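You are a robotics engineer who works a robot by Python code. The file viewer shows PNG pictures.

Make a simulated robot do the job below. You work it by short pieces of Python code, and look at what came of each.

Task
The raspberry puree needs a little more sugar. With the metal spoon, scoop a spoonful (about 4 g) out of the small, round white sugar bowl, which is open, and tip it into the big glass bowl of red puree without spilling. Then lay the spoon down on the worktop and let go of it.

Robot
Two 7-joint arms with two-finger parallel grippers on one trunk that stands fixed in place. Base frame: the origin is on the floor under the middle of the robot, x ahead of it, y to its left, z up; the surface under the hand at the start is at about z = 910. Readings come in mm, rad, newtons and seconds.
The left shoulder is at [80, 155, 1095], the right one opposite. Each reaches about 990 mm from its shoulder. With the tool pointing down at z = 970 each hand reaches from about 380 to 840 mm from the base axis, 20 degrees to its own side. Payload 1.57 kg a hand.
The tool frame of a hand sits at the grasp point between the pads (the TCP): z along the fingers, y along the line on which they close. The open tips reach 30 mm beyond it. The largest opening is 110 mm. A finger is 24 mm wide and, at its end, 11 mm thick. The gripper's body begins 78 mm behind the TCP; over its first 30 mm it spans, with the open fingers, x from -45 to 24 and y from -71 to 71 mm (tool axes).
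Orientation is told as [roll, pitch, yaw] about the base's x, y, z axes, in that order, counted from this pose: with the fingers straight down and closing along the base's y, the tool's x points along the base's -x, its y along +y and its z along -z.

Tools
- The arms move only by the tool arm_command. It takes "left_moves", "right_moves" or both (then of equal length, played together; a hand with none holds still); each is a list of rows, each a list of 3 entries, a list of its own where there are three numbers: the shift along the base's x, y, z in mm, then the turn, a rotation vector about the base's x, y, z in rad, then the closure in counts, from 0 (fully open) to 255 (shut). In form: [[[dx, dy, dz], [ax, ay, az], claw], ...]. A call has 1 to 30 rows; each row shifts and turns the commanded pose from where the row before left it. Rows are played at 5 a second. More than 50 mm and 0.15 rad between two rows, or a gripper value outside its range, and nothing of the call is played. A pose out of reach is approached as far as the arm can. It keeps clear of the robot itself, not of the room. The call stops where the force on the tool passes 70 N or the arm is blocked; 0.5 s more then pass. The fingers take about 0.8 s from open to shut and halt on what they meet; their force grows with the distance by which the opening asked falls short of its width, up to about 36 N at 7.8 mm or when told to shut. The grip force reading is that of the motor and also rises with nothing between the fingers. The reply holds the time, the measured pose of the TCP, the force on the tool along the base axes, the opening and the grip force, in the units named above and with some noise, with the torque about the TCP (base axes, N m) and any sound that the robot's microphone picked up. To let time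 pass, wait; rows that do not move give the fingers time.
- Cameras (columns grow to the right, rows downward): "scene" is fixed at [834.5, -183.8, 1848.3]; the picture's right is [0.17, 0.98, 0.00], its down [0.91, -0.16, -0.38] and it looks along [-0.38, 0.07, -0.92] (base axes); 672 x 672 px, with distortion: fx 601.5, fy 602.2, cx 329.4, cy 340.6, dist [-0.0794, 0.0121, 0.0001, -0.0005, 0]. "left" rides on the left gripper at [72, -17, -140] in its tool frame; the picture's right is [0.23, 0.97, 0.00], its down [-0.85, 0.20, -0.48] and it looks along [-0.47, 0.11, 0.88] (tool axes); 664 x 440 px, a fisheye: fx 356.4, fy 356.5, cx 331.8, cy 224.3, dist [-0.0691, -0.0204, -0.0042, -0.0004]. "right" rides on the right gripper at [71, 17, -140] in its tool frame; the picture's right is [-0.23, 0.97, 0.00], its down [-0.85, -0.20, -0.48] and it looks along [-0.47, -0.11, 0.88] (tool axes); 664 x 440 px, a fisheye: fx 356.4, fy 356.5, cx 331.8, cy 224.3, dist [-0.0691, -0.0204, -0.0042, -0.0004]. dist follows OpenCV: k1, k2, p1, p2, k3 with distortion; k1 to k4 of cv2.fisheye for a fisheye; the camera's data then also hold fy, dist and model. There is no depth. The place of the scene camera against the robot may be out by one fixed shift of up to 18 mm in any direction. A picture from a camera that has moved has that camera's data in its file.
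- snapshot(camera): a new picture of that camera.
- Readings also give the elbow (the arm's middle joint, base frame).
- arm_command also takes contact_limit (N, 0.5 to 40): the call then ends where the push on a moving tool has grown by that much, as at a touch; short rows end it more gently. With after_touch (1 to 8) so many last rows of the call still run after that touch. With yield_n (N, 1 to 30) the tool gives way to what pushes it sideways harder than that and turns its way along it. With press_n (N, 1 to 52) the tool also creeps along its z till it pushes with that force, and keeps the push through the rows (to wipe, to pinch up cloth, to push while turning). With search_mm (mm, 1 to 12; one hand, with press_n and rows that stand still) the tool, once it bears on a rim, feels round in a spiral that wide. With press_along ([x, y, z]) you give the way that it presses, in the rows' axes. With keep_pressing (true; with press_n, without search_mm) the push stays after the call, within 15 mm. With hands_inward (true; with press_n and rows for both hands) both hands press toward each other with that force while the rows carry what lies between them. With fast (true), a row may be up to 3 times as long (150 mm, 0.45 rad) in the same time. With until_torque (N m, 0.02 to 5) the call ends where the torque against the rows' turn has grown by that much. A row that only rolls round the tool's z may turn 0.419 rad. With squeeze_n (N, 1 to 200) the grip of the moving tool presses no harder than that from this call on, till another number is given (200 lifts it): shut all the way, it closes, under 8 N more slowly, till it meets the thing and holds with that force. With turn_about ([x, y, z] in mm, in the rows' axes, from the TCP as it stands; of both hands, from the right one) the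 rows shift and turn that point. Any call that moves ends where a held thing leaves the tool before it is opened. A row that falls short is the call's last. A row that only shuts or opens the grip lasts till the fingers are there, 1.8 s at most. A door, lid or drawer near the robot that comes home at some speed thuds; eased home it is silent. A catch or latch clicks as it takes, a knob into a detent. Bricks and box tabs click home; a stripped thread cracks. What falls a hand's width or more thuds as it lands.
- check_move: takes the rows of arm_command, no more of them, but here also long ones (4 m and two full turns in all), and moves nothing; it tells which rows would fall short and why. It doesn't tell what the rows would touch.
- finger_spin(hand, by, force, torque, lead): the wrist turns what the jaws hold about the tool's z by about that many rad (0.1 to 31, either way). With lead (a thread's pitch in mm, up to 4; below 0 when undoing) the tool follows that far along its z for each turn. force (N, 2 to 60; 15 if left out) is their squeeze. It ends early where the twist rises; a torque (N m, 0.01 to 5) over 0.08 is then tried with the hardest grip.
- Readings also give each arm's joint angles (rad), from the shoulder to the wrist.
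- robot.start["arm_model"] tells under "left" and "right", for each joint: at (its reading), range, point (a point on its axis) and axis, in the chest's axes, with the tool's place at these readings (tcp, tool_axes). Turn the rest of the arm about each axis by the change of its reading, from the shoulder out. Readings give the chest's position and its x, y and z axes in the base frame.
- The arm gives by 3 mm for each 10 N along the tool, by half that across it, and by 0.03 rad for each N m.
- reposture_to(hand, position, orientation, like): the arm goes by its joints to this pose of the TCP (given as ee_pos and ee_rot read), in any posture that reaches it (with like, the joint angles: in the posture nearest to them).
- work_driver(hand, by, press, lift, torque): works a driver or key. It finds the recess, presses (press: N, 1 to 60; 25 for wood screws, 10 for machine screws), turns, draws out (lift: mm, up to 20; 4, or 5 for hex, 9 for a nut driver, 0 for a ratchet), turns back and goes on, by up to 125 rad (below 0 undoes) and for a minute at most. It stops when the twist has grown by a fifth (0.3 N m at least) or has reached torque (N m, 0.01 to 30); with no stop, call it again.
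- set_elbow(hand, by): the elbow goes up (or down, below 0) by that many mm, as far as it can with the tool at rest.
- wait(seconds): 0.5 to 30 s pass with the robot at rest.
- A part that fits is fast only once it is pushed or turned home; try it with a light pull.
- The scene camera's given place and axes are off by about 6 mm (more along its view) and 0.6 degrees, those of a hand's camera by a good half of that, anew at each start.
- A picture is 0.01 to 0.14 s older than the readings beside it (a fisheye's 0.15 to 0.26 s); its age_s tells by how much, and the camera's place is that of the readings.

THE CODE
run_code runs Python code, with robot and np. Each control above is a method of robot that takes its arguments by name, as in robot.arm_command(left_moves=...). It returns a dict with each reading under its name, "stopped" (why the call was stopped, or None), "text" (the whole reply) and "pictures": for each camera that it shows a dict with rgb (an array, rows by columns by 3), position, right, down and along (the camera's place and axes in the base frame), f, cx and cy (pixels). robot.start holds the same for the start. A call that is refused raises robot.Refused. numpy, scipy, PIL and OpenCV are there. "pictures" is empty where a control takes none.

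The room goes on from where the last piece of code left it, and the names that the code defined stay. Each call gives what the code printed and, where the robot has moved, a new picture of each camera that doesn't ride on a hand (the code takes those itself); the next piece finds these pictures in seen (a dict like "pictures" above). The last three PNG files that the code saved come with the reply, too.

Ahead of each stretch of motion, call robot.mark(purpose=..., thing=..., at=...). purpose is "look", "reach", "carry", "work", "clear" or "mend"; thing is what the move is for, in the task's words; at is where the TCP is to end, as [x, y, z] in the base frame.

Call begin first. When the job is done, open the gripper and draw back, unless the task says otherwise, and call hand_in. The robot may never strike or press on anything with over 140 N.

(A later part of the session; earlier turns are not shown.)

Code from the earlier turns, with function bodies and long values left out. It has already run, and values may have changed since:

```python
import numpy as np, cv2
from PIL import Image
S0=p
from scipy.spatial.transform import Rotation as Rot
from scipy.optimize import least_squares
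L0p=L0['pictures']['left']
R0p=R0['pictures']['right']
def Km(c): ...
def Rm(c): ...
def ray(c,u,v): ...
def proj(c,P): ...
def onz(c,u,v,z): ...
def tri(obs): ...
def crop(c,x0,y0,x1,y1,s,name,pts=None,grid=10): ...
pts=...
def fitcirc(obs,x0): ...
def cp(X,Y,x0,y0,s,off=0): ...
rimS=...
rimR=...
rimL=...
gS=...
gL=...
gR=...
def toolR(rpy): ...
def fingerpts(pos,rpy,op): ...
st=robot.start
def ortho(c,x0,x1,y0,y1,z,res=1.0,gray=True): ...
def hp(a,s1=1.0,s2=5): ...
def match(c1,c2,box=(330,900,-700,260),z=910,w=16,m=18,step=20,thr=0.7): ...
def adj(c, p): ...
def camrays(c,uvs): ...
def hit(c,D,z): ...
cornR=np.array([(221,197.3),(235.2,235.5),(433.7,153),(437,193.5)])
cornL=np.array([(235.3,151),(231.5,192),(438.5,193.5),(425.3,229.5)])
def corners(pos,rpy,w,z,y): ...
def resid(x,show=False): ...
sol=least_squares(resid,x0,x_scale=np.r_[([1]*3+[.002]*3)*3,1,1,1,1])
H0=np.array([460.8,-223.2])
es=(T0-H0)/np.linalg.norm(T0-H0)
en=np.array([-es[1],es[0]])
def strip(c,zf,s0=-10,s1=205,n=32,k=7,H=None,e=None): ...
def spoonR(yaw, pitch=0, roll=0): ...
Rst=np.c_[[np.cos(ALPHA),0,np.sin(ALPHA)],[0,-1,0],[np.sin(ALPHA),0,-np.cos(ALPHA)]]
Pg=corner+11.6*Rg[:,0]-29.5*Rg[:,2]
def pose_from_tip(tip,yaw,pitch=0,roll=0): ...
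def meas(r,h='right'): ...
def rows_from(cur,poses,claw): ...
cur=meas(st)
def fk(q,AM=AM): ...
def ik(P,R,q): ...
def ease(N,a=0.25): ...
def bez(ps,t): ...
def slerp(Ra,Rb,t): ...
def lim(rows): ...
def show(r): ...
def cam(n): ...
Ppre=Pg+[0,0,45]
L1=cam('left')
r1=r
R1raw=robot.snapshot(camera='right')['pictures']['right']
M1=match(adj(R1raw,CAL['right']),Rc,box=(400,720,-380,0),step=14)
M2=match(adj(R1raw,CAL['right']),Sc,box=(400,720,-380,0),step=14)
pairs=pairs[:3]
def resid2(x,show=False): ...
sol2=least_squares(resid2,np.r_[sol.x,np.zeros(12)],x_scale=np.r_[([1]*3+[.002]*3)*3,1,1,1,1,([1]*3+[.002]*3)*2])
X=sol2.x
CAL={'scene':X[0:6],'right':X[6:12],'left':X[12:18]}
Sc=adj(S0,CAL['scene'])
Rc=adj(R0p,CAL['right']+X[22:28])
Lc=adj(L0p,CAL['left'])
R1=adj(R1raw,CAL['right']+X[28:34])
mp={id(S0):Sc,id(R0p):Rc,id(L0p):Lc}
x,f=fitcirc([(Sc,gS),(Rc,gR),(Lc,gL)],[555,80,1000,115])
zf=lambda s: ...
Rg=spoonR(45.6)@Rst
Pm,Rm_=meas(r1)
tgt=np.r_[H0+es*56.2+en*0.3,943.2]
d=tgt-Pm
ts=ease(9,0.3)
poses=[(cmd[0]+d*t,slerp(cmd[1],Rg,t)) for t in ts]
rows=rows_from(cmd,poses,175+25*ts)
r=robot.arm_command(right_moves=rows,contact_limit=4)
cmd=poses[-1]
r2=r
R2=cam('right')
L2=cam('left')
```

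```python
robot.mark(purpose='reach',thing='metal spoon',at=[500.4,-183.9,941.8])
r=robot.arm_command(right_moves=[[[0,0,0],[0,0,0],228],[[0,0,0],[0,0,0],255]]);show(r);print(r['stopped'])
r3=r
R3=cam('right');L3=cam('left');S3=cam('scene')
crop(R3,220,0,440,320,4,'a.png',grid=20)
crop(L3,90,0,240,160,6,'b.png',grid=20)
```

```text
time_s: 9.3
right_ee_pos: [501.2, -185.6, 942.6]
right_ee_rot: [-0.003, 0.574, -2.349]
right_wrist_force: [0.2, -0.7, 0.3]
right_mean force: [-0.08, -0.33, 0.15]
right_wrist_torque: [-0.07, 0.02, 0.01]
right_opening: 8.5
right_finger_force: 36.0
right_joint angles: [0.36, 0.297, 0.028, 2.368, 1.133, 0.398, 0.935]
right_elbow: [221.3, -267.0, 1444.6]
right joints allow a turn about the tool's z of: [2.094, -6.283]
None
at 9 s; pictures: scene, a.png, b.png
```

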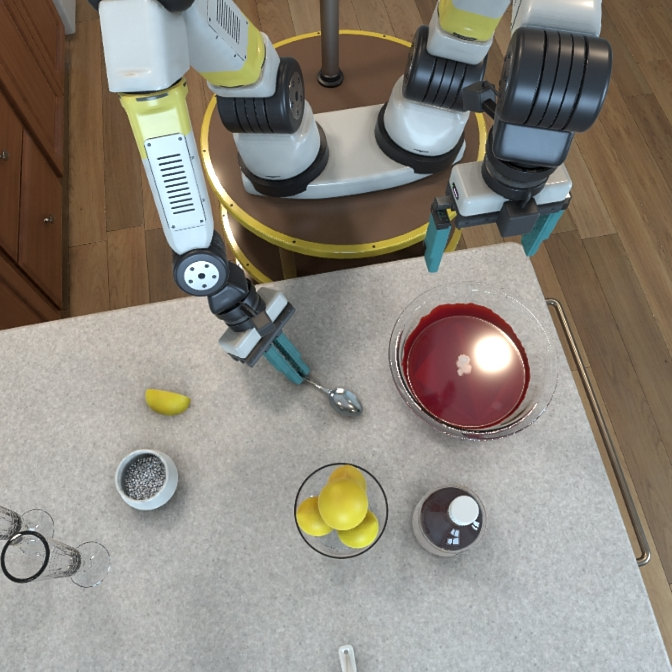

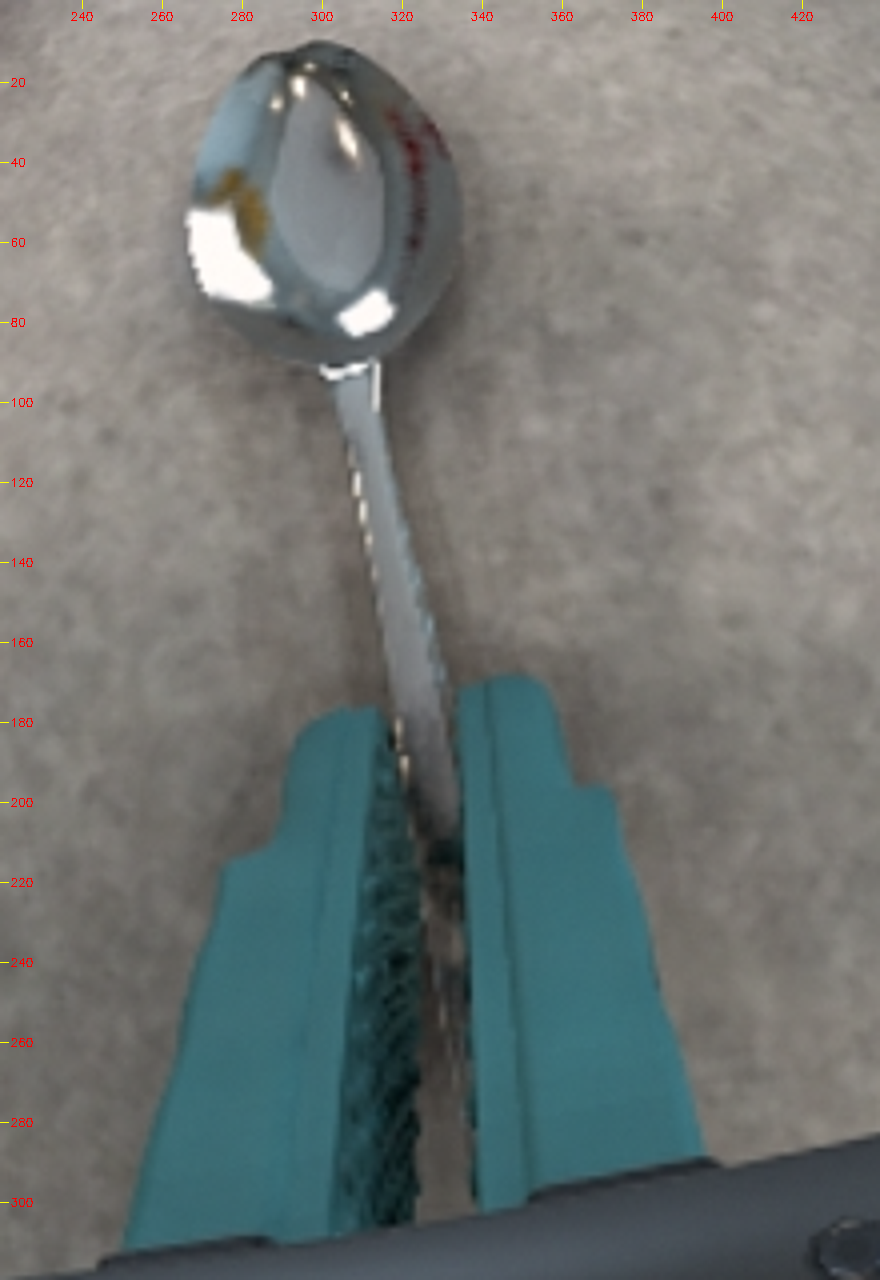

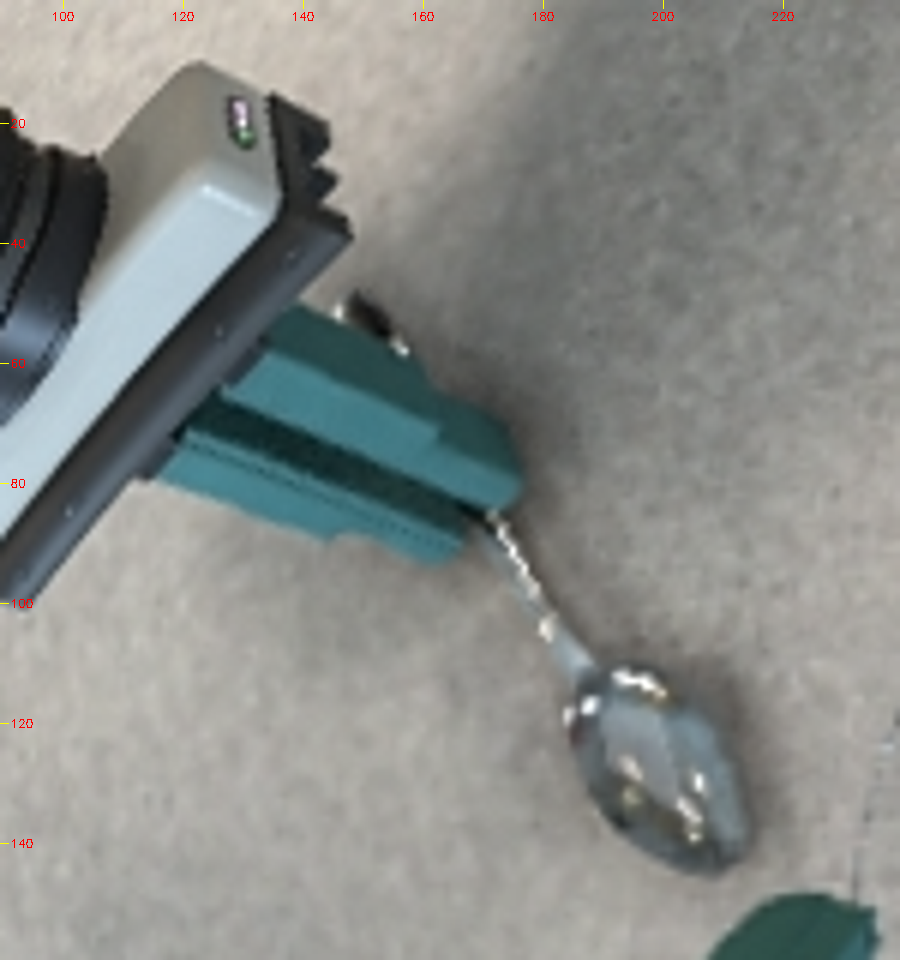

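```python
SB=np.array([638.9,-423.3]);ZT=912.0
def circ(c,z,r,n=200):
    t=np.linspace(0,2*np.pi,n);return np.c_[c[0]+r*np.cos(t),c[1]+r*np.sin(t),np.full(n,z)]
def avgcam(n,k=6):
    cs=[cam(n) for _ in range(k)];c=dict(cs[0]);c['rgb']=np.mean([x['rgb'] for x in cs],0).round().astype(np.uint8)
    for key in ('position','right','down','along'): c[key]=np.mean([x[key] for x in cs],0)
    return c
silS=[cp(X,Y,105,440,7) for X,Y in [(120,412),(190,472),(280,492),(370,470),(450,410),(500,330),(511,250),(490,170),(440,110),(380,78)]]
silR=[cp(X,Y,250,235,7,595) for X,Y in [(647,280),(646,210),(675,135),(740,72),(820,38),(880,33),(960,48),(1040,98),(1100,180),(1121,260),(1110,320),(1090,365)]]
silL=[cp(X,Y,15,115,7,1190) for X,Y in [(1365,148),(1400,112),(1450,98),(1500,120),(1540,180),(1553,250),(1535,340),(1500,405),(1460,435)]]
silR1=[(663,195.5),(650,201),(640,216),(633.5,245),(636,268),(643,288),(652,298)]
zs=np.arange(912,976,3.)
for nm,c,ps in (('S',Sc,silS),('R',Rc,silR),('L',Lc,silL),('R1',R1,silR1)):
    print(nm,[round(min(np.linalg.norm(onz(c,u,v,z)[:2]-SB) for u,v in ps),1) for z in zs])
print(zs)
# sugar level by correlating the grains between views
for z in np.arange(930,968,2.):
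    A=ortho(Sc,SB[0]-40,SB[0]+44,SB[1]-40,SB[1]+40,z,.5);B=ortho(Rc,SB[0]-40,SB[0]+44,SB[1]-40,SB[1]+40,z,.5)
    Xg,Yg=np.meshgrid(np.arange(-40,44,.5),np.arange(-40,40,.5),indexing='ij');m=np.hypot(Xg,Yg)<38
    for c in (Sc,Rc):
        k=(977-z)/(c['position'][2]-z);m&=np.hypot(Xg+(c['position'][0]-SB[0]-Xg)*k,Yg+(c['position'][1]-SB[1]-Yg)*k)<33
    print(z,m.sum(),round(np.corrcoef(hp(A,1.5,6)[m],hp(B,1.5,6)[m])[0,1],2), onz(Rc,290,289.5,z)[:2]-SB, np.linalg.norm(onz(Sc,124.5,478,z)[:2]-SB).round(1))
```

```text
S [np.float64(34.8), np.float64(35.7), np.float64(36.6), np.float64(37.5), np.float64(38.4), np.float64(39.3), np.float64(40.2), np.float64(41.1), np.float64(42.0), np.float64(42.9), np.float64(43.8), np.float64(43.9), np.float64(43.5), np.float64(43.2), np.float64(42.9), np.float64(42.6), np.float64(42.3), np.float64(42.1), np.float64(41.9), np.float64(41.8), np.float64(41.6), np.float64(41.5)]
R [np.float64(26.8), np.float64(28.6), np.float64(30.4), np.float64(32.2), np.float64(34.0), np.float64(35.8), np.float64(37.7), np.float64(39.5), np.float64(40.8), np.float64(42.0), np.float64(43.1), np.float64(43.6), np.float64(43.6), np.float64(43.4), np.float64(42.6), np.float64(41.8), np.float64(41.1), np.float64(40.6), np.float64(40.2), np.float64(39.9), np.float64(39.8), np.float64(39.9)]
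L [np.float64(22.5), np.float64(25.5), np.float64(28.5), np.float64(31.6), np.float64(34.6), np.float64(37.0), np.float64(39.2), np.float64(40.7), np.float64(42.3), np.float64(43.5), np.float64(44.3), np.float64(44.0), np.float64(43.9), np.float64(43.0), np.float64(41.8), np.float64(40.8), np.float64(40.2), np.float64(39.9), np.float64(39.9), np.float64(40.3), np.float64(40.9), np.float64(41.9)]
R1 [np.float64(21.5), np.float64(24.5), np.float64(26.9), np.float64(29.3), np.float64(31.9), np.float64(34.5), np.float64(37.3), np.float64(39.1), np.float64(40.6), np.float64(42.3), np.float64(43.3), np.float64(43.6), np.float64(43.8), np.float64(43.3), np.float64(43.2), np.float64(43.4), np.float64(44.1), np.float64(45.1), np.float64(46.4), np.float64(48.0), np.float64(49.9), np.float64(52.1)]
[912. 915. 918. 921. 924. 927. 930. 933. 936. 939. 942. 945. 948. 951.
 954. 957. 960. 963. 966. 969. 972. 975.]
930.0 3919 -0.07 [ 43. -14.] 40.6
932.0 4296 -0.03 [ 41.5 -13.4] 39.9
934.0 4672 0.11 [ 40.  -12.8] 39.1
936.0 5053 0.1 [ 38.4 -12.1] 38.4
938.0 5449 0.06 [ 36.9 -11.5] 37.7
940.0 5852 0.1 [ 35.4 -10.9] 37.0
942.0 6269 0.1 [ 33.8 -10.2] 36.3
944.0 6684 0.09 [32.3 -9.6] 35.6
946.0 7102 -0.01 [30.7 -8.9] 34.9
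948.0 7531 -0.1 [29.2 -8.3] 34.1
950.0 7960 -0.03 [27.7 -7.7] 33.4
952.0 8393 0.03 [26.1 -7. ] 32.7
954.0 8826 0.02 [24.6 -6.4] 32.1
956.0 9272 0.07 [23.1 -5.8] 31.4
958.0 9700 0.09 [21.5 -5.1] 30.7
960.0 10127 0.06 [20.  -4.5] 30.0
962.0 10560 0.06 [18.5 -3.8] 29.3
964.0 10976 0.07 [16.9 -3.2] 28.6
966.0 11393 0.11 [15.4 -2.6] 28.0
at 9 s; pictures: none, as the robot has not moved
```

```python
P2,Rt2=meas(r2)
tipT=Rt2.T@(np.array([594.0,-89.6,926.2])-P2);tipT[1]=0.0
print(tipT)
ss=np.array([129.5,131,135,140,150,155,160,170,180,186,188.5]);ww=np.array([3,6,12,16,19.3,19.5,19.2,16.5,11.5,5.5,0])
# spoon points relative to its tip, in (e,n,u)
SPb=[];SPrim=[]
for s in np.r_[np.arange(129.5,186,2.),186,187.5,188.5]:
    w=np.interp(s,ss,ww);dep=13.5*(w/19.5)**1.4
    for f in np.linspace(-1,1,11): SPb.append([s-188.5,f*w,-dep*(1-f*f)**0.7])
    SPrim+=[[s-188.5,w,0],[s-188.5,-w,0]]
SPh=[[s-188.5,f*np.interp(s,[0,20,60,105,129],[6,6.2,5,3,3.3]),np.interp(s,[0,20,40,60,80,100,120,128],[912,912,913.8,917,920.5,923.5,925.5,925])-923.5-2.5] for s in np.arange(0,130,2.) for f in (-1,1)]
SP=np.array(SPb+SPh);SPrim=np.array(SPrim)
YAW=45.6;eh=spoonR(YAW)[:2,0]
tip0=cmd[0]+cmd[1]@tipT
hover=np.r_[SB-eh*2,992]
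ts=ease(20,0.22)
poses=[]
for t in ts:
    tp=bez([tip0,tip0+[0,0,110],[610,-250,1040],hover+[0,0,75],hover],t)
    k=np.clip((t-0.08)/0.87,0,1);k=k*k*(3-2*k)
    poses.append(pose_from_tip(tp,YAW,68*k))
rows=rows_from(cmd,poses,255);print(lim(rows))
for P,R in poses[::2]: print(P,P+R@tipT)
print(robot.check_move(right_moves=rows)['text'])
robot.mark(purpose='carry',thing='metal spoon to the sugar bowl',at=[float(v) for v in poses[-1][0]])
r=robot.arm_command(right_moves=rows);show(r);print(r['stopped'])
cmd=poses[-1];r4=r
R4=avgcam('right');L4=avgcam('left');S4=avgcam('scene')
Image.fromarray(R4['rgb']).resize((1328,880),Image.LANCZOS).save('a.png')
crop(R4,220,0,400,180,6,'b.png',grid=20)
crop(L4,0,60,140,220,6,'c.png',grid=20)
```

```text
[103.    0.   85.3]
(np.float64(33.570149351039106), np.float64(0.1271778834551442))
[ 500.9 -184.5  946.1] [593.8 -89.6 930.6]
[ 501.3 -188.9  970.2] [594.3 -94.  954.7]
[ 504.8 -214.  1012.4] [ 597.1 -119.7  990.2]
[ 513.8 -256.1 1058.3] [ 602.4 -165.6 1015.4]
[ 529.9 -304.8 1101.4] [ 609.6 -223.5 1031.1]
[ 552.9 -352.  1135.4] [ 617.7 -285.9 1038.9]
[ 578.7 -393.  1154.5] [ 625.8 -344.9 1038.9]
[ 600.7 -425.3 1155.5] [ 632.7 -392.7 1029.8]
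[ 611.8 -445.4 1139. ] [ 636.8 -419.9 1010.1]
[ 612.7 -450.  1123.5] [ 637.5 -424.7  994.5]
every row is in reach
time_s: 13.6
right_ee_pos: [613.2, -450.1, 1121.3]
right_ee_rot: [0.001, -0.61, -2.348]
right_wrist_force: [0.0, 0.1, -0.1]
right_wrist_torque: [0.0, 0.02, -0.02]
right_opening: 8.5
right_finger_force: 36.0
right_joint angles: [0.072, 0.768, -0.382, 0.949, -0.44, 1.66, 2.009]
right_elbow: [375.6, -234.3, 1343.1]
right joints allow a turn about the tool's z of: [1.047, -5.236]
None
at 14 s; pictures: scene, a.png, b.png, c.png
```

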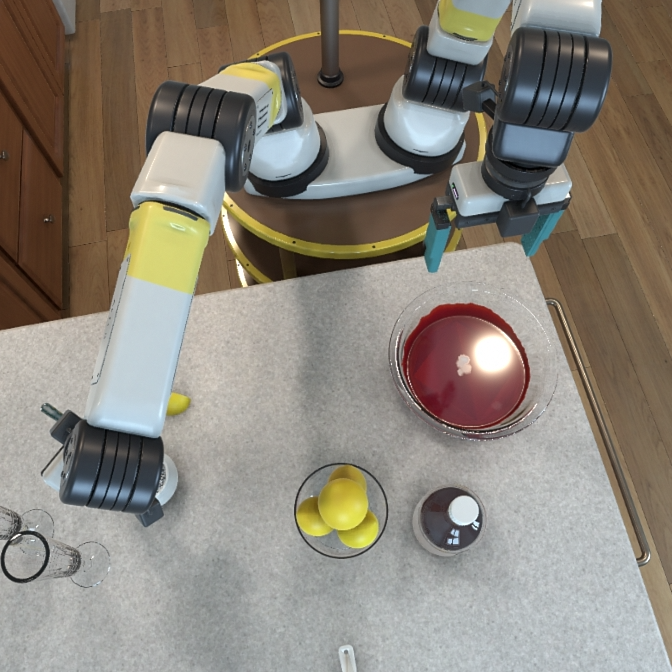

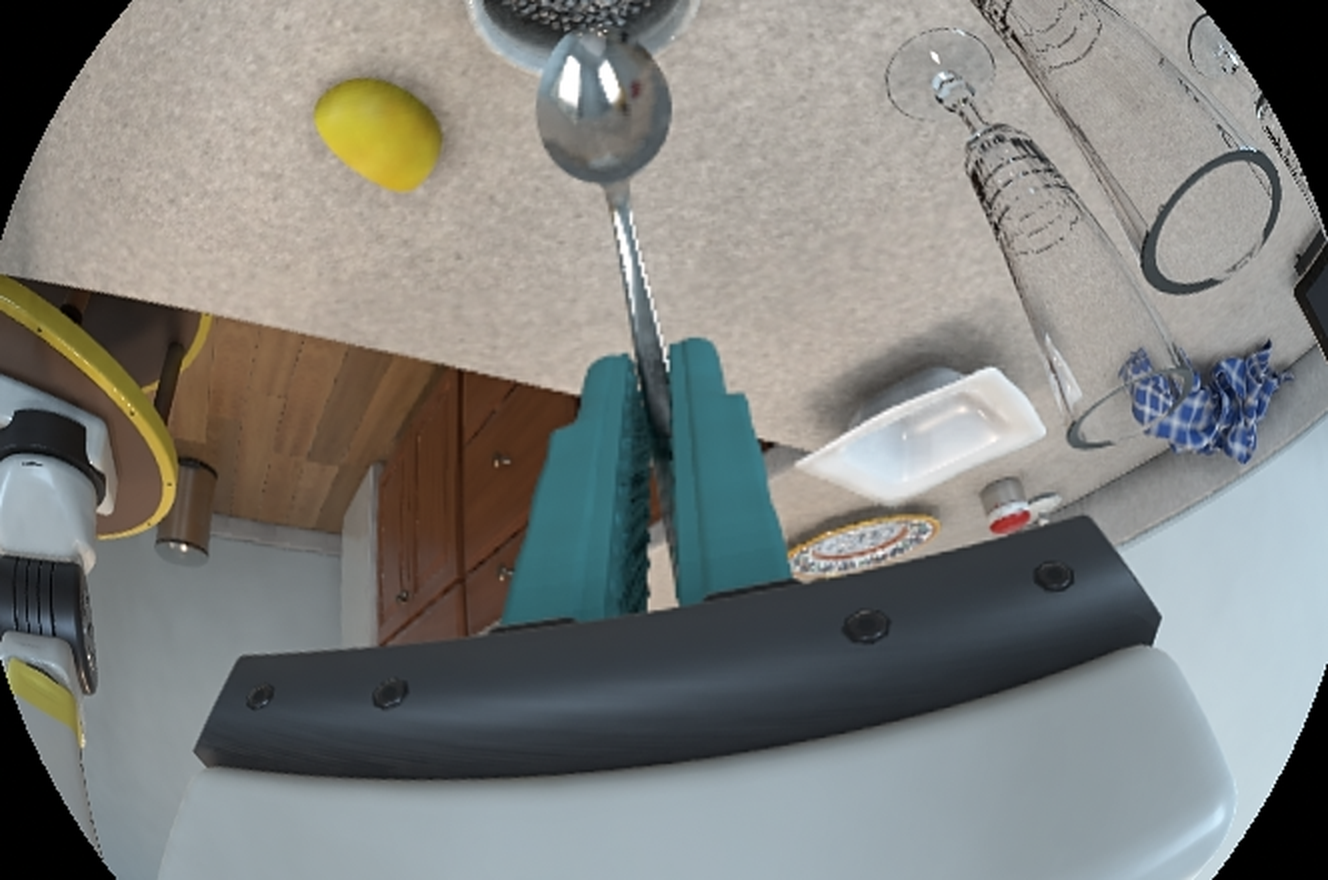

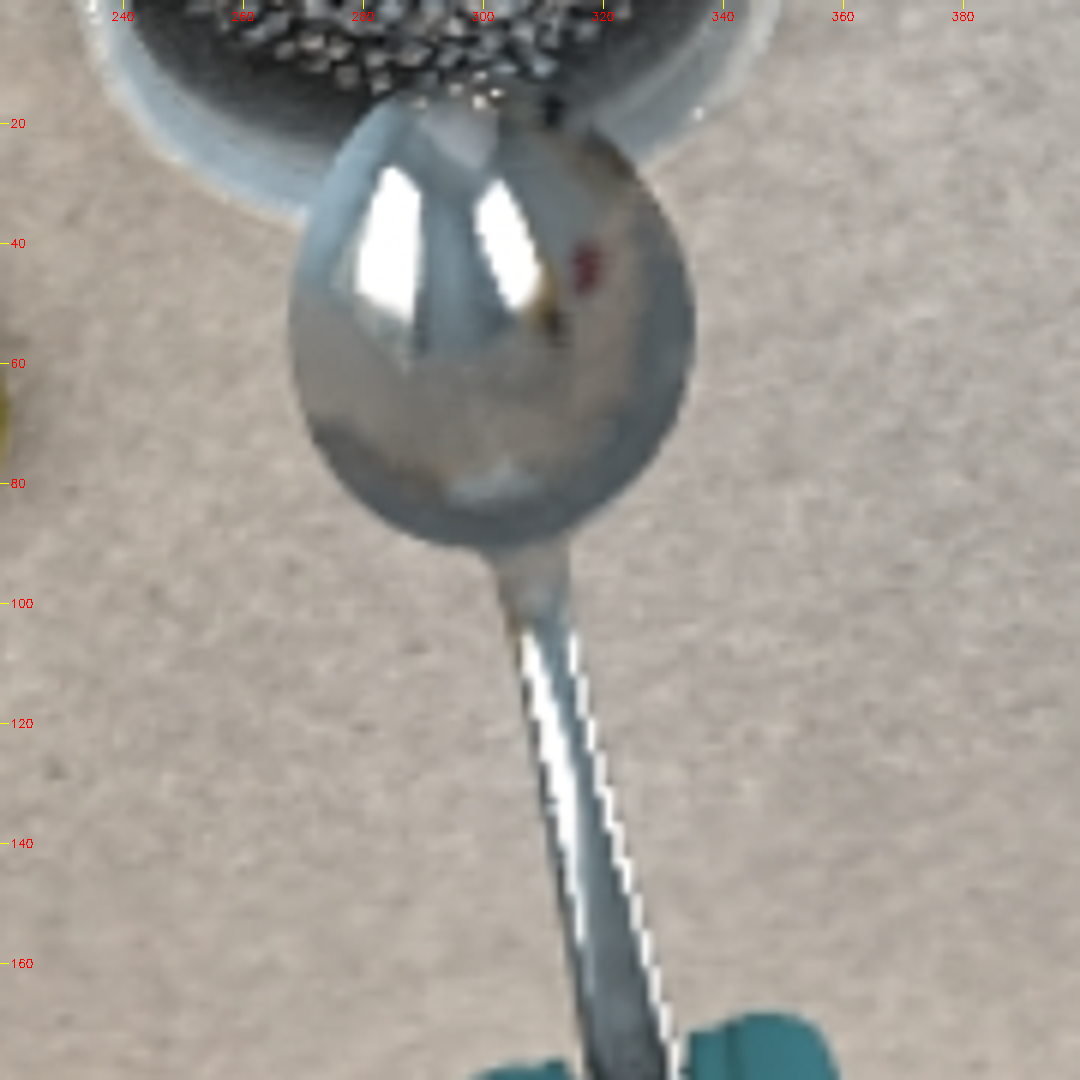

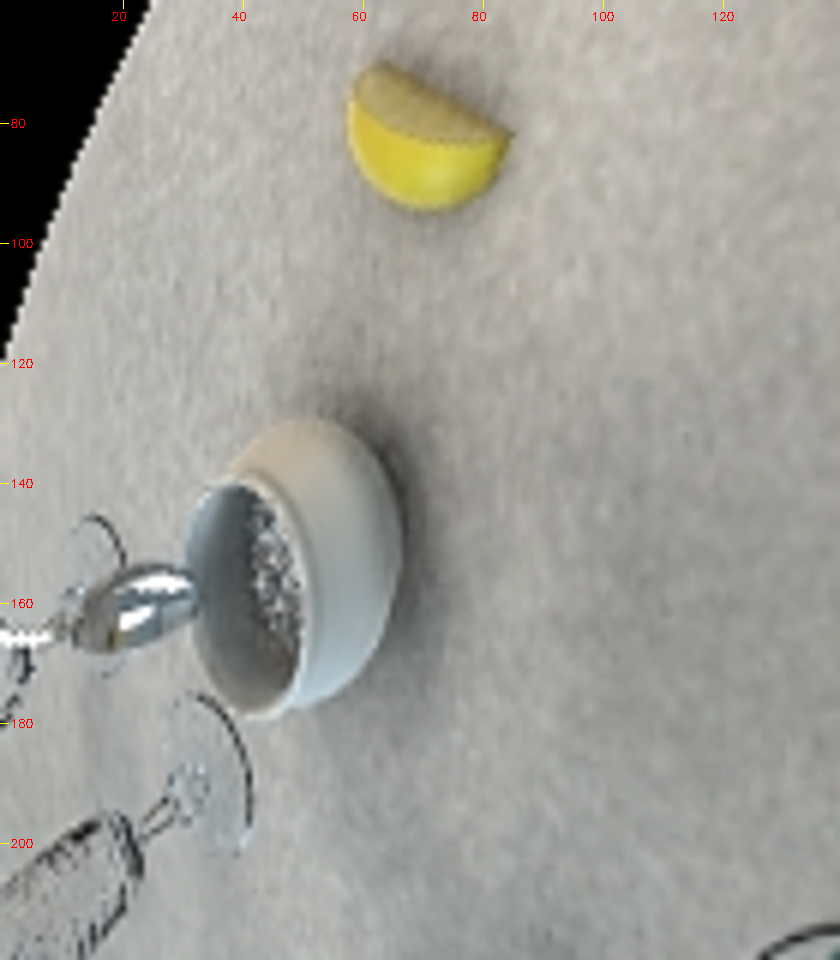

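```python
def spoonW(P,R,pts_):
    Rs=R@Rst.T; return (P+R@tipT)+pts_@Rs.T
P4,Rt4=meas(r4)
print('tip',P4+Rt4@tipT)
ov=[spoonW(P4,Rt4,SPrim),circ(SB,977.2,38),circ(SB,977.2,35.3),circ(SB,938,38),circ(SB,944,38)]
crop(R4,220,0,370,110,8,'a.png',[proj(R4,o) for o in ov],grid=20)
crop(L4,0,120,80,195,12,'b.png',[proj(L4,o) for o in ov],grid=20)
for z in (930,934,938,942,946):
    print(z,[np.linalg.norm(onz(R4,u,v,z)[:2]-SB).round(1) for u,v in [(256,1),(266,8),(277,13.5),(311,13),(319,6)]],[np.linalg.norm(onz(L4,u,v,z)[:2]-SB).round(1) for u,v in [(41.3,150),(42,160),(46,168)]])
# flutes
f1S=[(1.5,557),(25,531),(49,556),(25,582.5)];f1R=[(1140/2,270/2),(1165/2,200/2),(1245/2,150/2),(1280/2,190/2),(1250/2,260/2),(1185/2,294/2)]
print(fitcirc([(Sc,f1S),(R4,f1R)],[744,-527,1120,25]))
print(onz(R4,470,37,913), onz(R4,1220/2,45/2,913))
```

```text
tip [ 638.2 -424.8  992.3]
930 [np.float64(32.5), np.float64(34.0), np.float64(37.2), np.float64(42.5), np.float64(40.0)] [np.float64(45.4), np.float64(50.4), np.float64(50.1)]
934 [np.float64(31.1), np.float64(32.2), np.float64(35.1), np.float64(40.4), np.float64(38.2)] [np.float64(40.8), np.float64(45.5), np.float64(45.8)]
938 [np.float64(29.8), np.float64(30.5), np.float64(33.1), np.float64(38.4), np.float64(36.4)] [np.float64(36.3), np.float64(40.7), np.float64(41.7)]
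942 [np.float64(28.5), np.float64(28.7), np.float64(31.1), np.float64(36.3), np.float64(34.6)] [np.float64(31.8), np.float64(35.8), np.float64(37.7)]
946 [np.float64(27.3), np.float64(27.0), np.float64(29.0), np.float64(34.3), np.float64(32.8)] [np.float64(27.5), np.float64(31.0), np.float64(34.0)]
(array([ 742.6, -529.4, 1111.8,   29.3]), array([-0.2,  0.3, -0.4, -0.2,  0.2,  0.1, -0.1,  0.5,  0.4, -0.6]))
[ 681.3 -610.4  913. ] [ 880.  -733.1  913. ]
at 14 s; pictures: a.png, b.png
```

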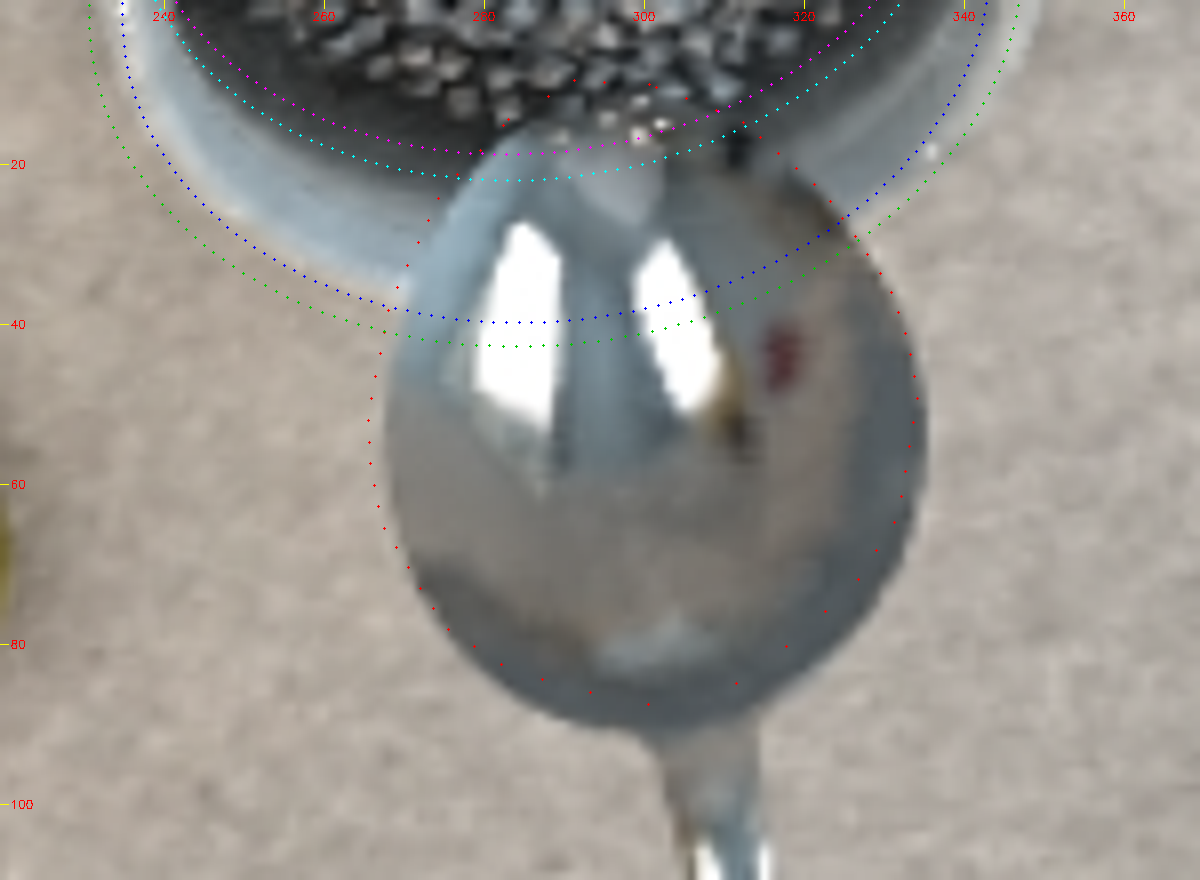

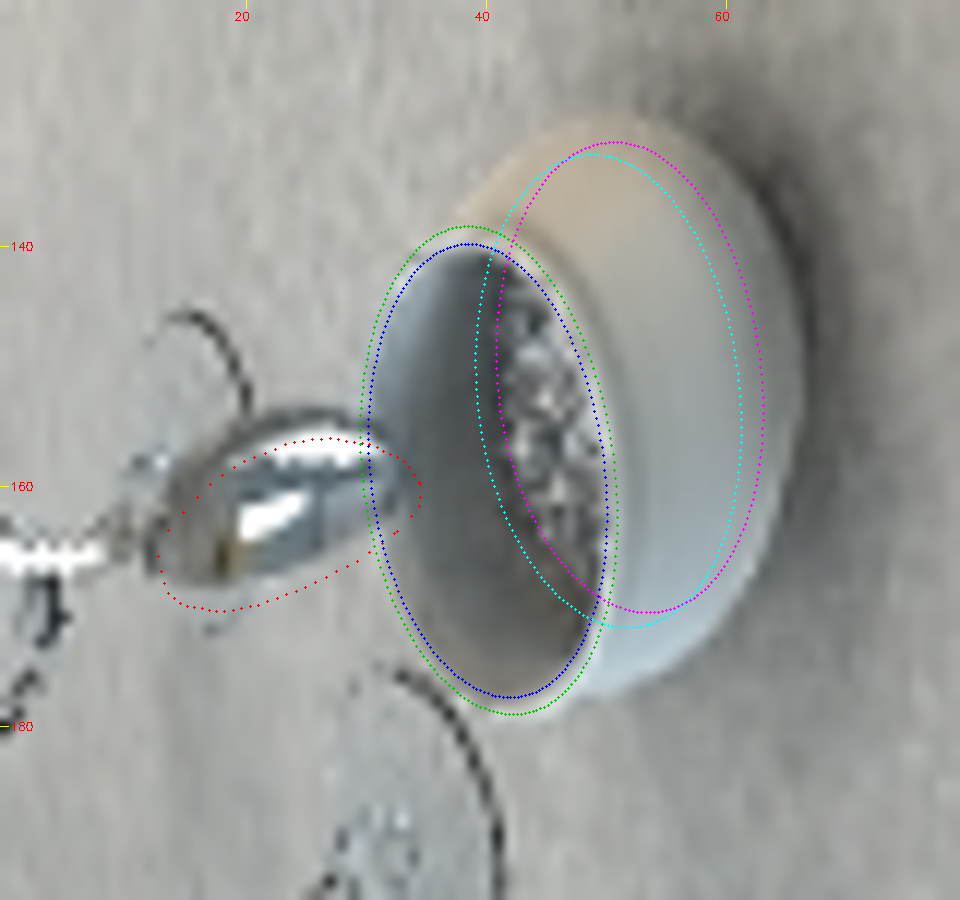

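```python
ZW=X[18]
def register(c,refs,box,z=ZW):
    Ps=[];uv=[]
    for ref in refs:
        M=match(ref,c,box=box,z=z,step=12,thr=0.7)
        Ps+=[m[2] for m in M];uv+=[m[1] for m in M]
    Ps=np.array(Ps,float);uv=np.array(uv)
    f=lambda p:np.r_[(proj(adj(c,p),Ps)-uv).ravel(),p[:3]/30,p[3:]/0.1]
    s=least_squares(f,np.zeros(6),loss='soft_l1',f_scale=0.3,x_scale=[1,1,1,.003,.003,.003])
    c2=adj(c,s.x);dR=Rm(c2)@Rm(c).T
    print(len(Ps),'res',np.median(np.abs(s.fun)).round(2),'shift',c2['position']-c['position'],'rot(mrad)',Rot.from_matrix(dR).as_rotvec()*1000)
    return c2,(lambda P:(np.asarray(P)-c['position'])@dR.T+c2['position']),(lambda P:(np.asarray(P)-c2['position'])@dR+c['position'])
R4w,toW,toA=register(R4,[Rc,Sc],(340,760,-760,-250))
tipA=P4+Rt4@tipT
print('tip readings',tipA,'world',toW(tipA),'bowl rim centre in readings frame',toA(np.r_[SB,977.2]),toA(np.r_[SB,938]))
R2w,toW2,toA2=register(R2,[Rc,Sc],(400,720,-380,0))
print('tip by R2', Rt2.T@(toA2(np.array([594.0,-89.6,926.2]))-P2))
ov=[toW(spoonW(P4,Rt4,SPrim)),circ(SB,977.2,38),circ(SB,977.2,35.3),circ(SB,938,38),circ(SB,944,38)]
crop(R4,220,0,370,110,8,'a.png',[proj(R4w,o) for o in ov],grid=20)
crop(L4,0,120,80,195,12,'b.png',[proj(L4,o) for o in ov],grid=20);
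```

```text
809 res 0.05 shift [-1.4  0.9  1.6] rot(mrad) [-1.2  1.5  1.9]
tip readings [ 638.2 -424.8  992.3] world [ 636.6 -424.3  994.1] bowl rim centre in readings frame [ 640.5 -423.8  975.4] [ 640.5 -423.7  936.2]
429 res 0.05 shift [0.4 0.  0.6] rot(mrad) [ 0.4 -1.5  1.4]
tip by R2 [102.2   0.6  85.8]
at 14 s; pictures: a.png, b.png
```

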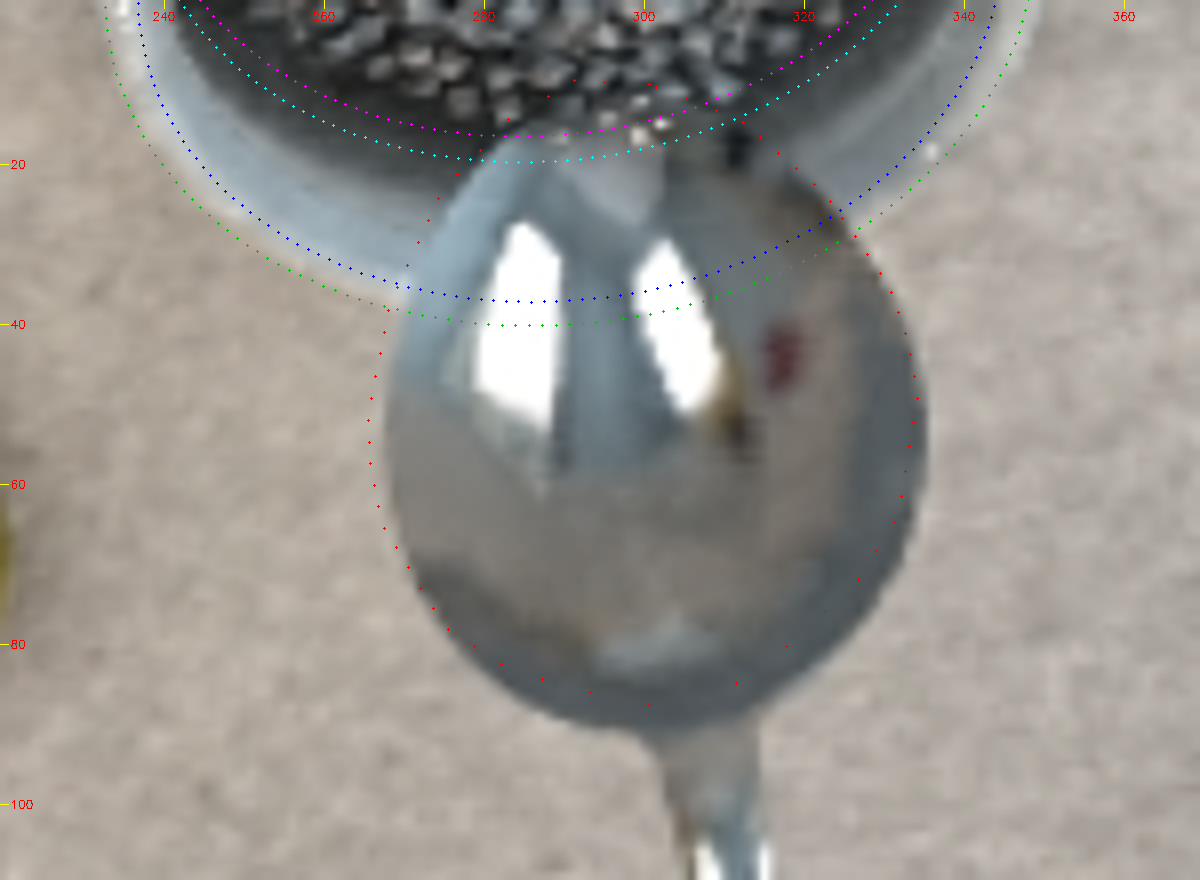

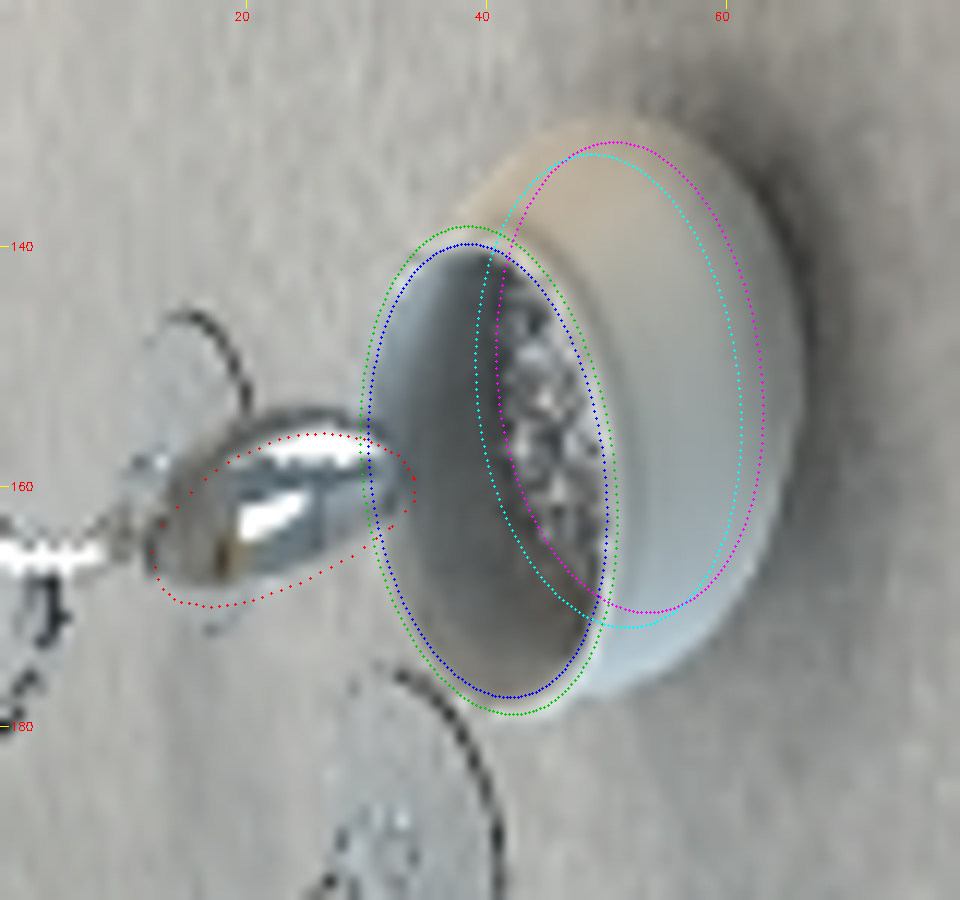

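```python
P3,Rt3=meas(r3)
a=crop(R2,255,0,345,110,6,None,[proj(R2,spoonW(P2,Rt2,SPrim))],grid=20)
b=crop(R3,255,0,345,110,6,None,[proj(R3,spoonW(P3,Rt3,SPrim))],grid=20)
c=crop(R4,255,0,345,110,6,None,[proj(R4,spoonW(P4,Rt4,SPrim))],grid=20)
Image.fromarray(np.hstack([a,b,c])).save('a.png')
oR=[cp(X_,Y_,220,0,8) for X_,Y_ in [(500,148),(440,225),(403,310),(385,420),(395,520),(430,600),(490,670),(570,715),(800,683),(870,600),(915,510),(928,430),(915,335),(870,245),(810,180)]]
oL=[cp(X_,Y_,0,120,12) for X_,Y_ in [(145,545),(160,500),(205,450),(260,418),(315,407),(365,420),(395,470),(385,510),(330,545),(260,575),(205,588),(165,578)]]
from scipy.interpolate import splprep,splev
loop=np.r_[SPrim[0::2],SPrim[1::2][::-1][1:]]
tck,_=splprep(loop[:,:2].T,s=3);rimc=np.c_[np.array(splev(np.linspace(0,1,600),tck)).T,np.zeros(600)]
def sd(C,ps):
    r=[]
    for p in ps:
        d=np.linalg.norm(C-p,axis=1);i=min(d.argmin(),len(C)-2);tt=C[i+1]-C[i];tt/=np.linalg.norm(tt)+1e-12
        r.append(tt[0]*(p[1]-C[i,1])-tt[1]*(p[0]-C[i,0]))
    return np.array(r)
def fs(x):
    W=toW(spoonW(P4,Rt4,rimc+x))
    return np.r_[sd(proj(R4w,W),oR),sd(proj(L4,W),oL)]
s=least_squares(fs,[0.1,0.1,0.1],x_scale=1,diff_step=0.05);print(s.x,s.fun)
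oR2=[cp(X_,Y_,220,0,4) for X_,Y_ in [(250,65),(215,115),(192,180),(184,245),(203,305),(250,348),(400,348),(440,285),(458,215),(447,150),(410,95),(360,55),(315,45)]]
def fs2(x): return np.r_[sd(proj(R2,spoonW(P2,Rt2,rimc+[x[0],x[1],0])),oR2)]
s2=least_squares(fs2,[0.1,0.1],diff_step=0.05);print(s2.x,s2.fun)
```

```text
[-0.4 -0.4 -2.9] [-1.3 -1.4 -0.9 -0.2 -0.1  0.1 -0.3 -0.9 -1.2 -0.  -0.1 -0.4 -0.7 -1.2
 -1.2 -0.3 -0.4 -0.7 -1.  -1.  -0.5  1.2  0.2  0.4  0.6  0.3  0.1]
[-0.1  0.4] [-1.7 -0.7  0.2 -1.  -1.6 -1.2 -2.9  0.2  0.2 -0.7 -1.6 -1.9 -1.4]
at 14 s; pictures: a.png
```

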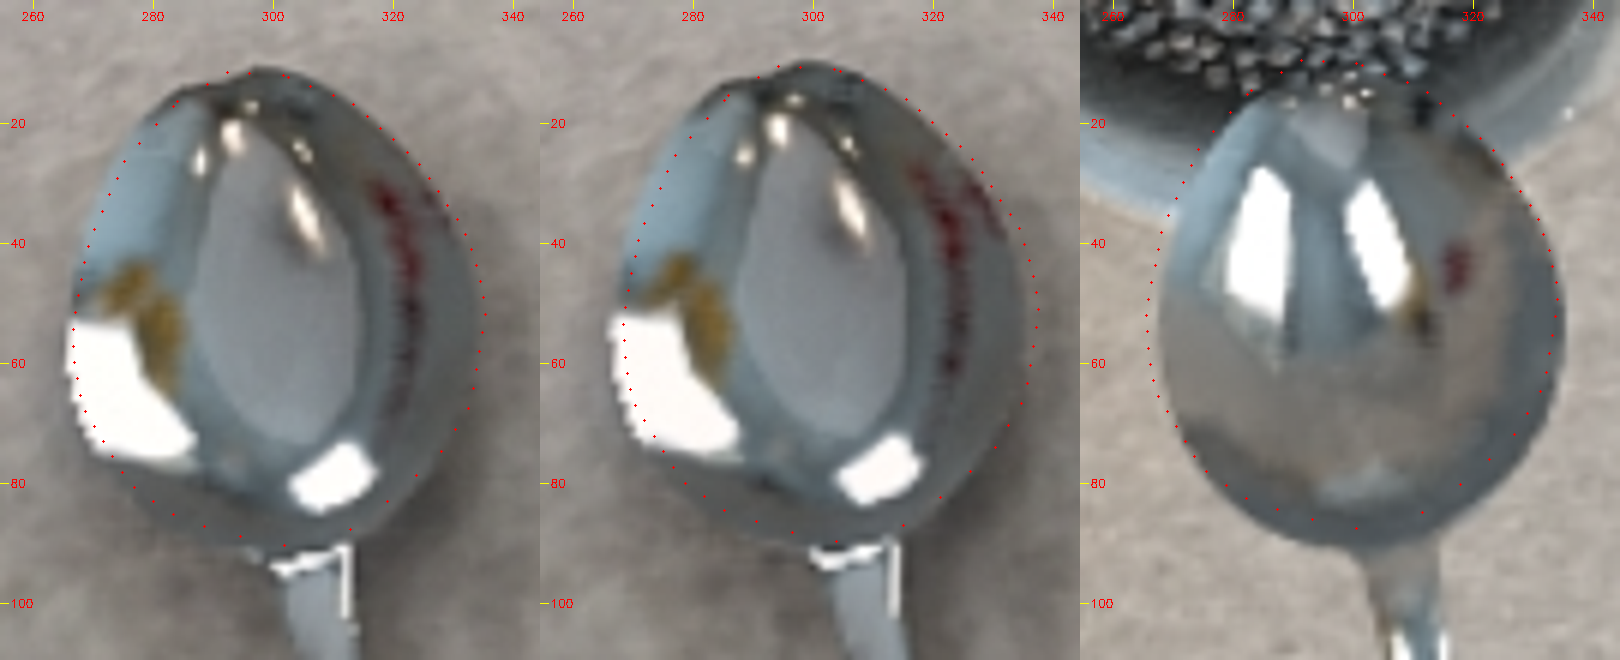

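```python
tipT=np.array([103.,0,85.3])+Rst.T@np.array([-0.4,-0.4,-2.5]);print(tipT)
SPb=[]
for s in np.r_[np.arange(129.5,186,2.),186,187.5,188.5]:
    w=np.interp(s,ss,ww);dep=11.5*(w/19.5)**1.3
    for f in np.linspace(-1,1,11): SPb.append([s-188.5,f*w,-dep*(1-f*f)**0.7])
SPh=[[s-188.5,f*np.interp(s,[0,20,60,105,129],[6,6.2,5,3,3.3]),np.interp(s,[0,20,40,60,80,100,120,128],[912,912,913.8,917,920.5,923.5,925,924])-921.5-2.8] for s in np.arange(0,130,2.) for f in (-1,1)]
SP=np.array(SPb+SPh)
SBA=np.array([640.3,-423.7]);DZ=-1.7
wallrz=np.array([(0,918),(15,918.5),(24,921),(27.5,924),(30.5,927),(33.3,930),(35.5,933),(37,936),(38.5,939),(40,945),(39.5,951),(37.5,957),(35.3,963),(33.8,970),(34.5,975),(35.5,977.3),(38.3,977.3),(38.5,970),(41,957),(43.7,946)],float)+[0,DZ]
tt=np.r_[0,np.cumsum(np.linalg.norm(np.diff(wallrz,axis=0),axis=1))];u_=np.arange(0,tt[-1],0.3)
WALL=np.c_[np.interp(u_,tt,wallrz[:,0]),np.interp(u_,tt,wallrz[:,1])]
from scipy.spatial import cKDTree
WT=cKDTree(WALL)
def sp_pose(e,z,p,yaw=YAW): return pose_from_tip(np.r_[SBA+spoonR(yaw)[:2,0]*e,z],yaw,p)
def clear(P,R):
    W=spoonW(P,R,SP);rz=np.c_[np.linalg.norm(W[:,:2]-SBA,axis=1),W[:,2]];d,_=WT.query(rz);nb=len(SPb)
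    return round(d[:nb].min(),1),round(d[nb:].min(),1)
def boxpts(x,y,z,n=5): return np.array([[a,b,c] for a in np.linspace(*x,n) for b in np.linspace(*y,n+4) for c in np.linspace(*z,n)])
HAND=np.r_[boxpts((-24,24),(-71,71),(-125,-78)),boxpts((-48,-24),(-20,20),(-135,-85),3),boxpts((-12,12),(-22,22),(-78,30)),boxpts((50,92),(-3,38),(-165,-128),3),boxpts((-42,42),(-48,48),(-290,-125))]
def flutes(P,R):
    W=P+HAND@R.T;o=[]
    for c in ((743,-529.5),(681,-610.5)):
        dr=np.maximum(np.linalg.norm(W[:,:2]-c,axis=1)-30,0);dz=np.maximum(W[:,2]-1112,0);o.append(round(np.hypot(dr,dz).min()))
    return o
for e,z in [(-6,938),(-4,928),(2,924),(10,923.5),(18,925),(24,928),(29,933),(32,939),(34,947),(32,957),(30,967),(29,977),(29,987)]:
    for p in np.arange(80,-6,-1.):
        c=clear(*sp_pose(e,z,p))
        if p<60 or e<5:
            if c[1]<3 or (c[0]<2.5 and e<15): break
    print(e,z,p+1,clear(*sp_pose(e,z,p+1)),flutes(*sp_pose(e,z,p+1)))
```

```text
[101.3   0.4  87.2]
-6 938 68.0 (np.float64(3.0), np.float64(19.5)) [51, 103]
-4 928 67.0 (np.float64(2.9), np.float64(10.9)) [48, 99]
2 924 58.0 (np.float64(2.7), np.float64(4.4)) [47, 81]
10 923.5 51.0 (np.float64(5.9), np.float64(3.2)) [47, 71]
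18 925 46.0 (np.float64(7.1), np.float64(3.7)) [48, 67]
24 928 41.0 (np.float64(6.5), np.float64(3.2)) [51, 63]
29 933 36.0 (np.float64(6.2), np.float64(3.5)) [55, 61]
32 939 31.0 (np.float64(6.6), np.float64(3.5)) [60, 59]
34 947 25.0 (np.float64(5.7), np.float64(3.7)) [69, 59]
32 957 18.0 (np.float64(4.6), np.float64(3.8)) [82, 59]
30 967 10.0 (np.float64(4.0), np.float64(3.4)) [98, 59]
29 977 2.0 (np.float64(6.0), np.float64(3.9)) [111, 61]
29 987 -4.0 (np.float64(8.5), np.float64(7.1)) [115, 63]
at 14 s; pictures: none, as the robot has not moved
```

```python
from scipy.interpolate import PchipInterpolator
def cur_ezp(P,R):
    tp=P+R@tipT;Rs=R@Rst.T;d=tp[:2]-SBA
    return np.array([d@eh,d@np.array([-eh[1],eh[0]]),tp[2],np.degrees(-np.arcsin(Rs[2,0]))])
def path_ezp(keys,N,a=0.25):
    keys=np.array(keys,float);d=np.diff(keys,axis=0);L=np.r_[0,np.cumsum(np.sqrt(d[:,0]**2+d[:,2]**2+(d[:,3]*1.0)**2))]
    f=PchipInterpolator(L/L[-1],keys);out=[]
    for t in ease(N,a):
        e,n,z,p=f(t);out.append(pose_from_tip(np.r_[SBA+eh*e+np.array([-eh[1],eh[0]])*n,z],YAW,p))
    return out
c0=cur_ezp(*cmd);print('cmd',c0,'meas',cur_ezp(P4,Rt4))
poses=path_ezp([c0,(-2,0,970,69),(-4,0,945,70),(-4,0,935,70),(-2,0,926.5,67)],14)
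print([clear(*p) for p in poses],[flutes(*p) for p in poses][-1])
rows=rows_from(cmd,poses,255);print(lim(rows))
robot.mark(purpose='work',thing='scoop sugar from the sugar bowl',at=[float(v) for v in poses[-1][0]])
r=robot.arm_command(right_moves=rows,contact_limit=2.5);show(r);print(r['stopped'])
cmd=poses[-1];r5=r;print(cur_ezp(*meas(r)))
R5=avgcam('right');L5=avgcam('left')
crop(R5,210,0,390,140,7,'a.png',grid=20)
crop(L5,0,120,80,195,12,'b.png',grid=20);
```

```text
cmd [ -5.1   0.9 991.5  68. ] meas [ -4.7   0.3 991.8  68. ]
[(np.float64(30.1), np.float64(71.3)), (np.float64(28.7), np.float64(68.8)), (np.float64(26.4), np.float64(64.1)), (np.float64(23.4), np.float64(58.6)), (np.float64(20.3), np.float64(52.9)), (np.float64(17.0), np.float64(47.1)), (np.float64(13.5), np.float64(41.3)), (np.float64(10.6), np.float64(35.4)), (np.float64(8.1), np.float64(29.7)), (np.float64(6.6), np.float64(24.0)), (np.float64(5.8), np.float64(18.8)), (np.float64(5.2), np.float64(14.4)), (np.float64(4.9), np.float64(12.1)), (np.float64(4.7), np.float64(11.4))] [48, 100]
(np.float64(6.127092408059573), np.float64(0.022418110371976985))
time_s: 17.1
right_ee_pos: [613.1, -450.0, 1056.5]
right_ee_rot: [0.002, -0.597, -2.347]
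right_wrist_force: [-0.5, 0.3, -0.1]
right_wrist_torque: [0.0, -0.04, 0.01]
right_opening: 8.5
right_finger_force: 36.1
right_joint angles: [0.091, 0.796, -0.346, 1.077, -0.442, 1.518, 2.093]
right_elbow: [384.4, -234.8, 1336.7]
right joints allow a turn about the tool's z of: [1.571, -5.411]
None
[ -3.1   0.4 927.5  67.2]
at 19 s; pictures: scene, a.png, b.png
```

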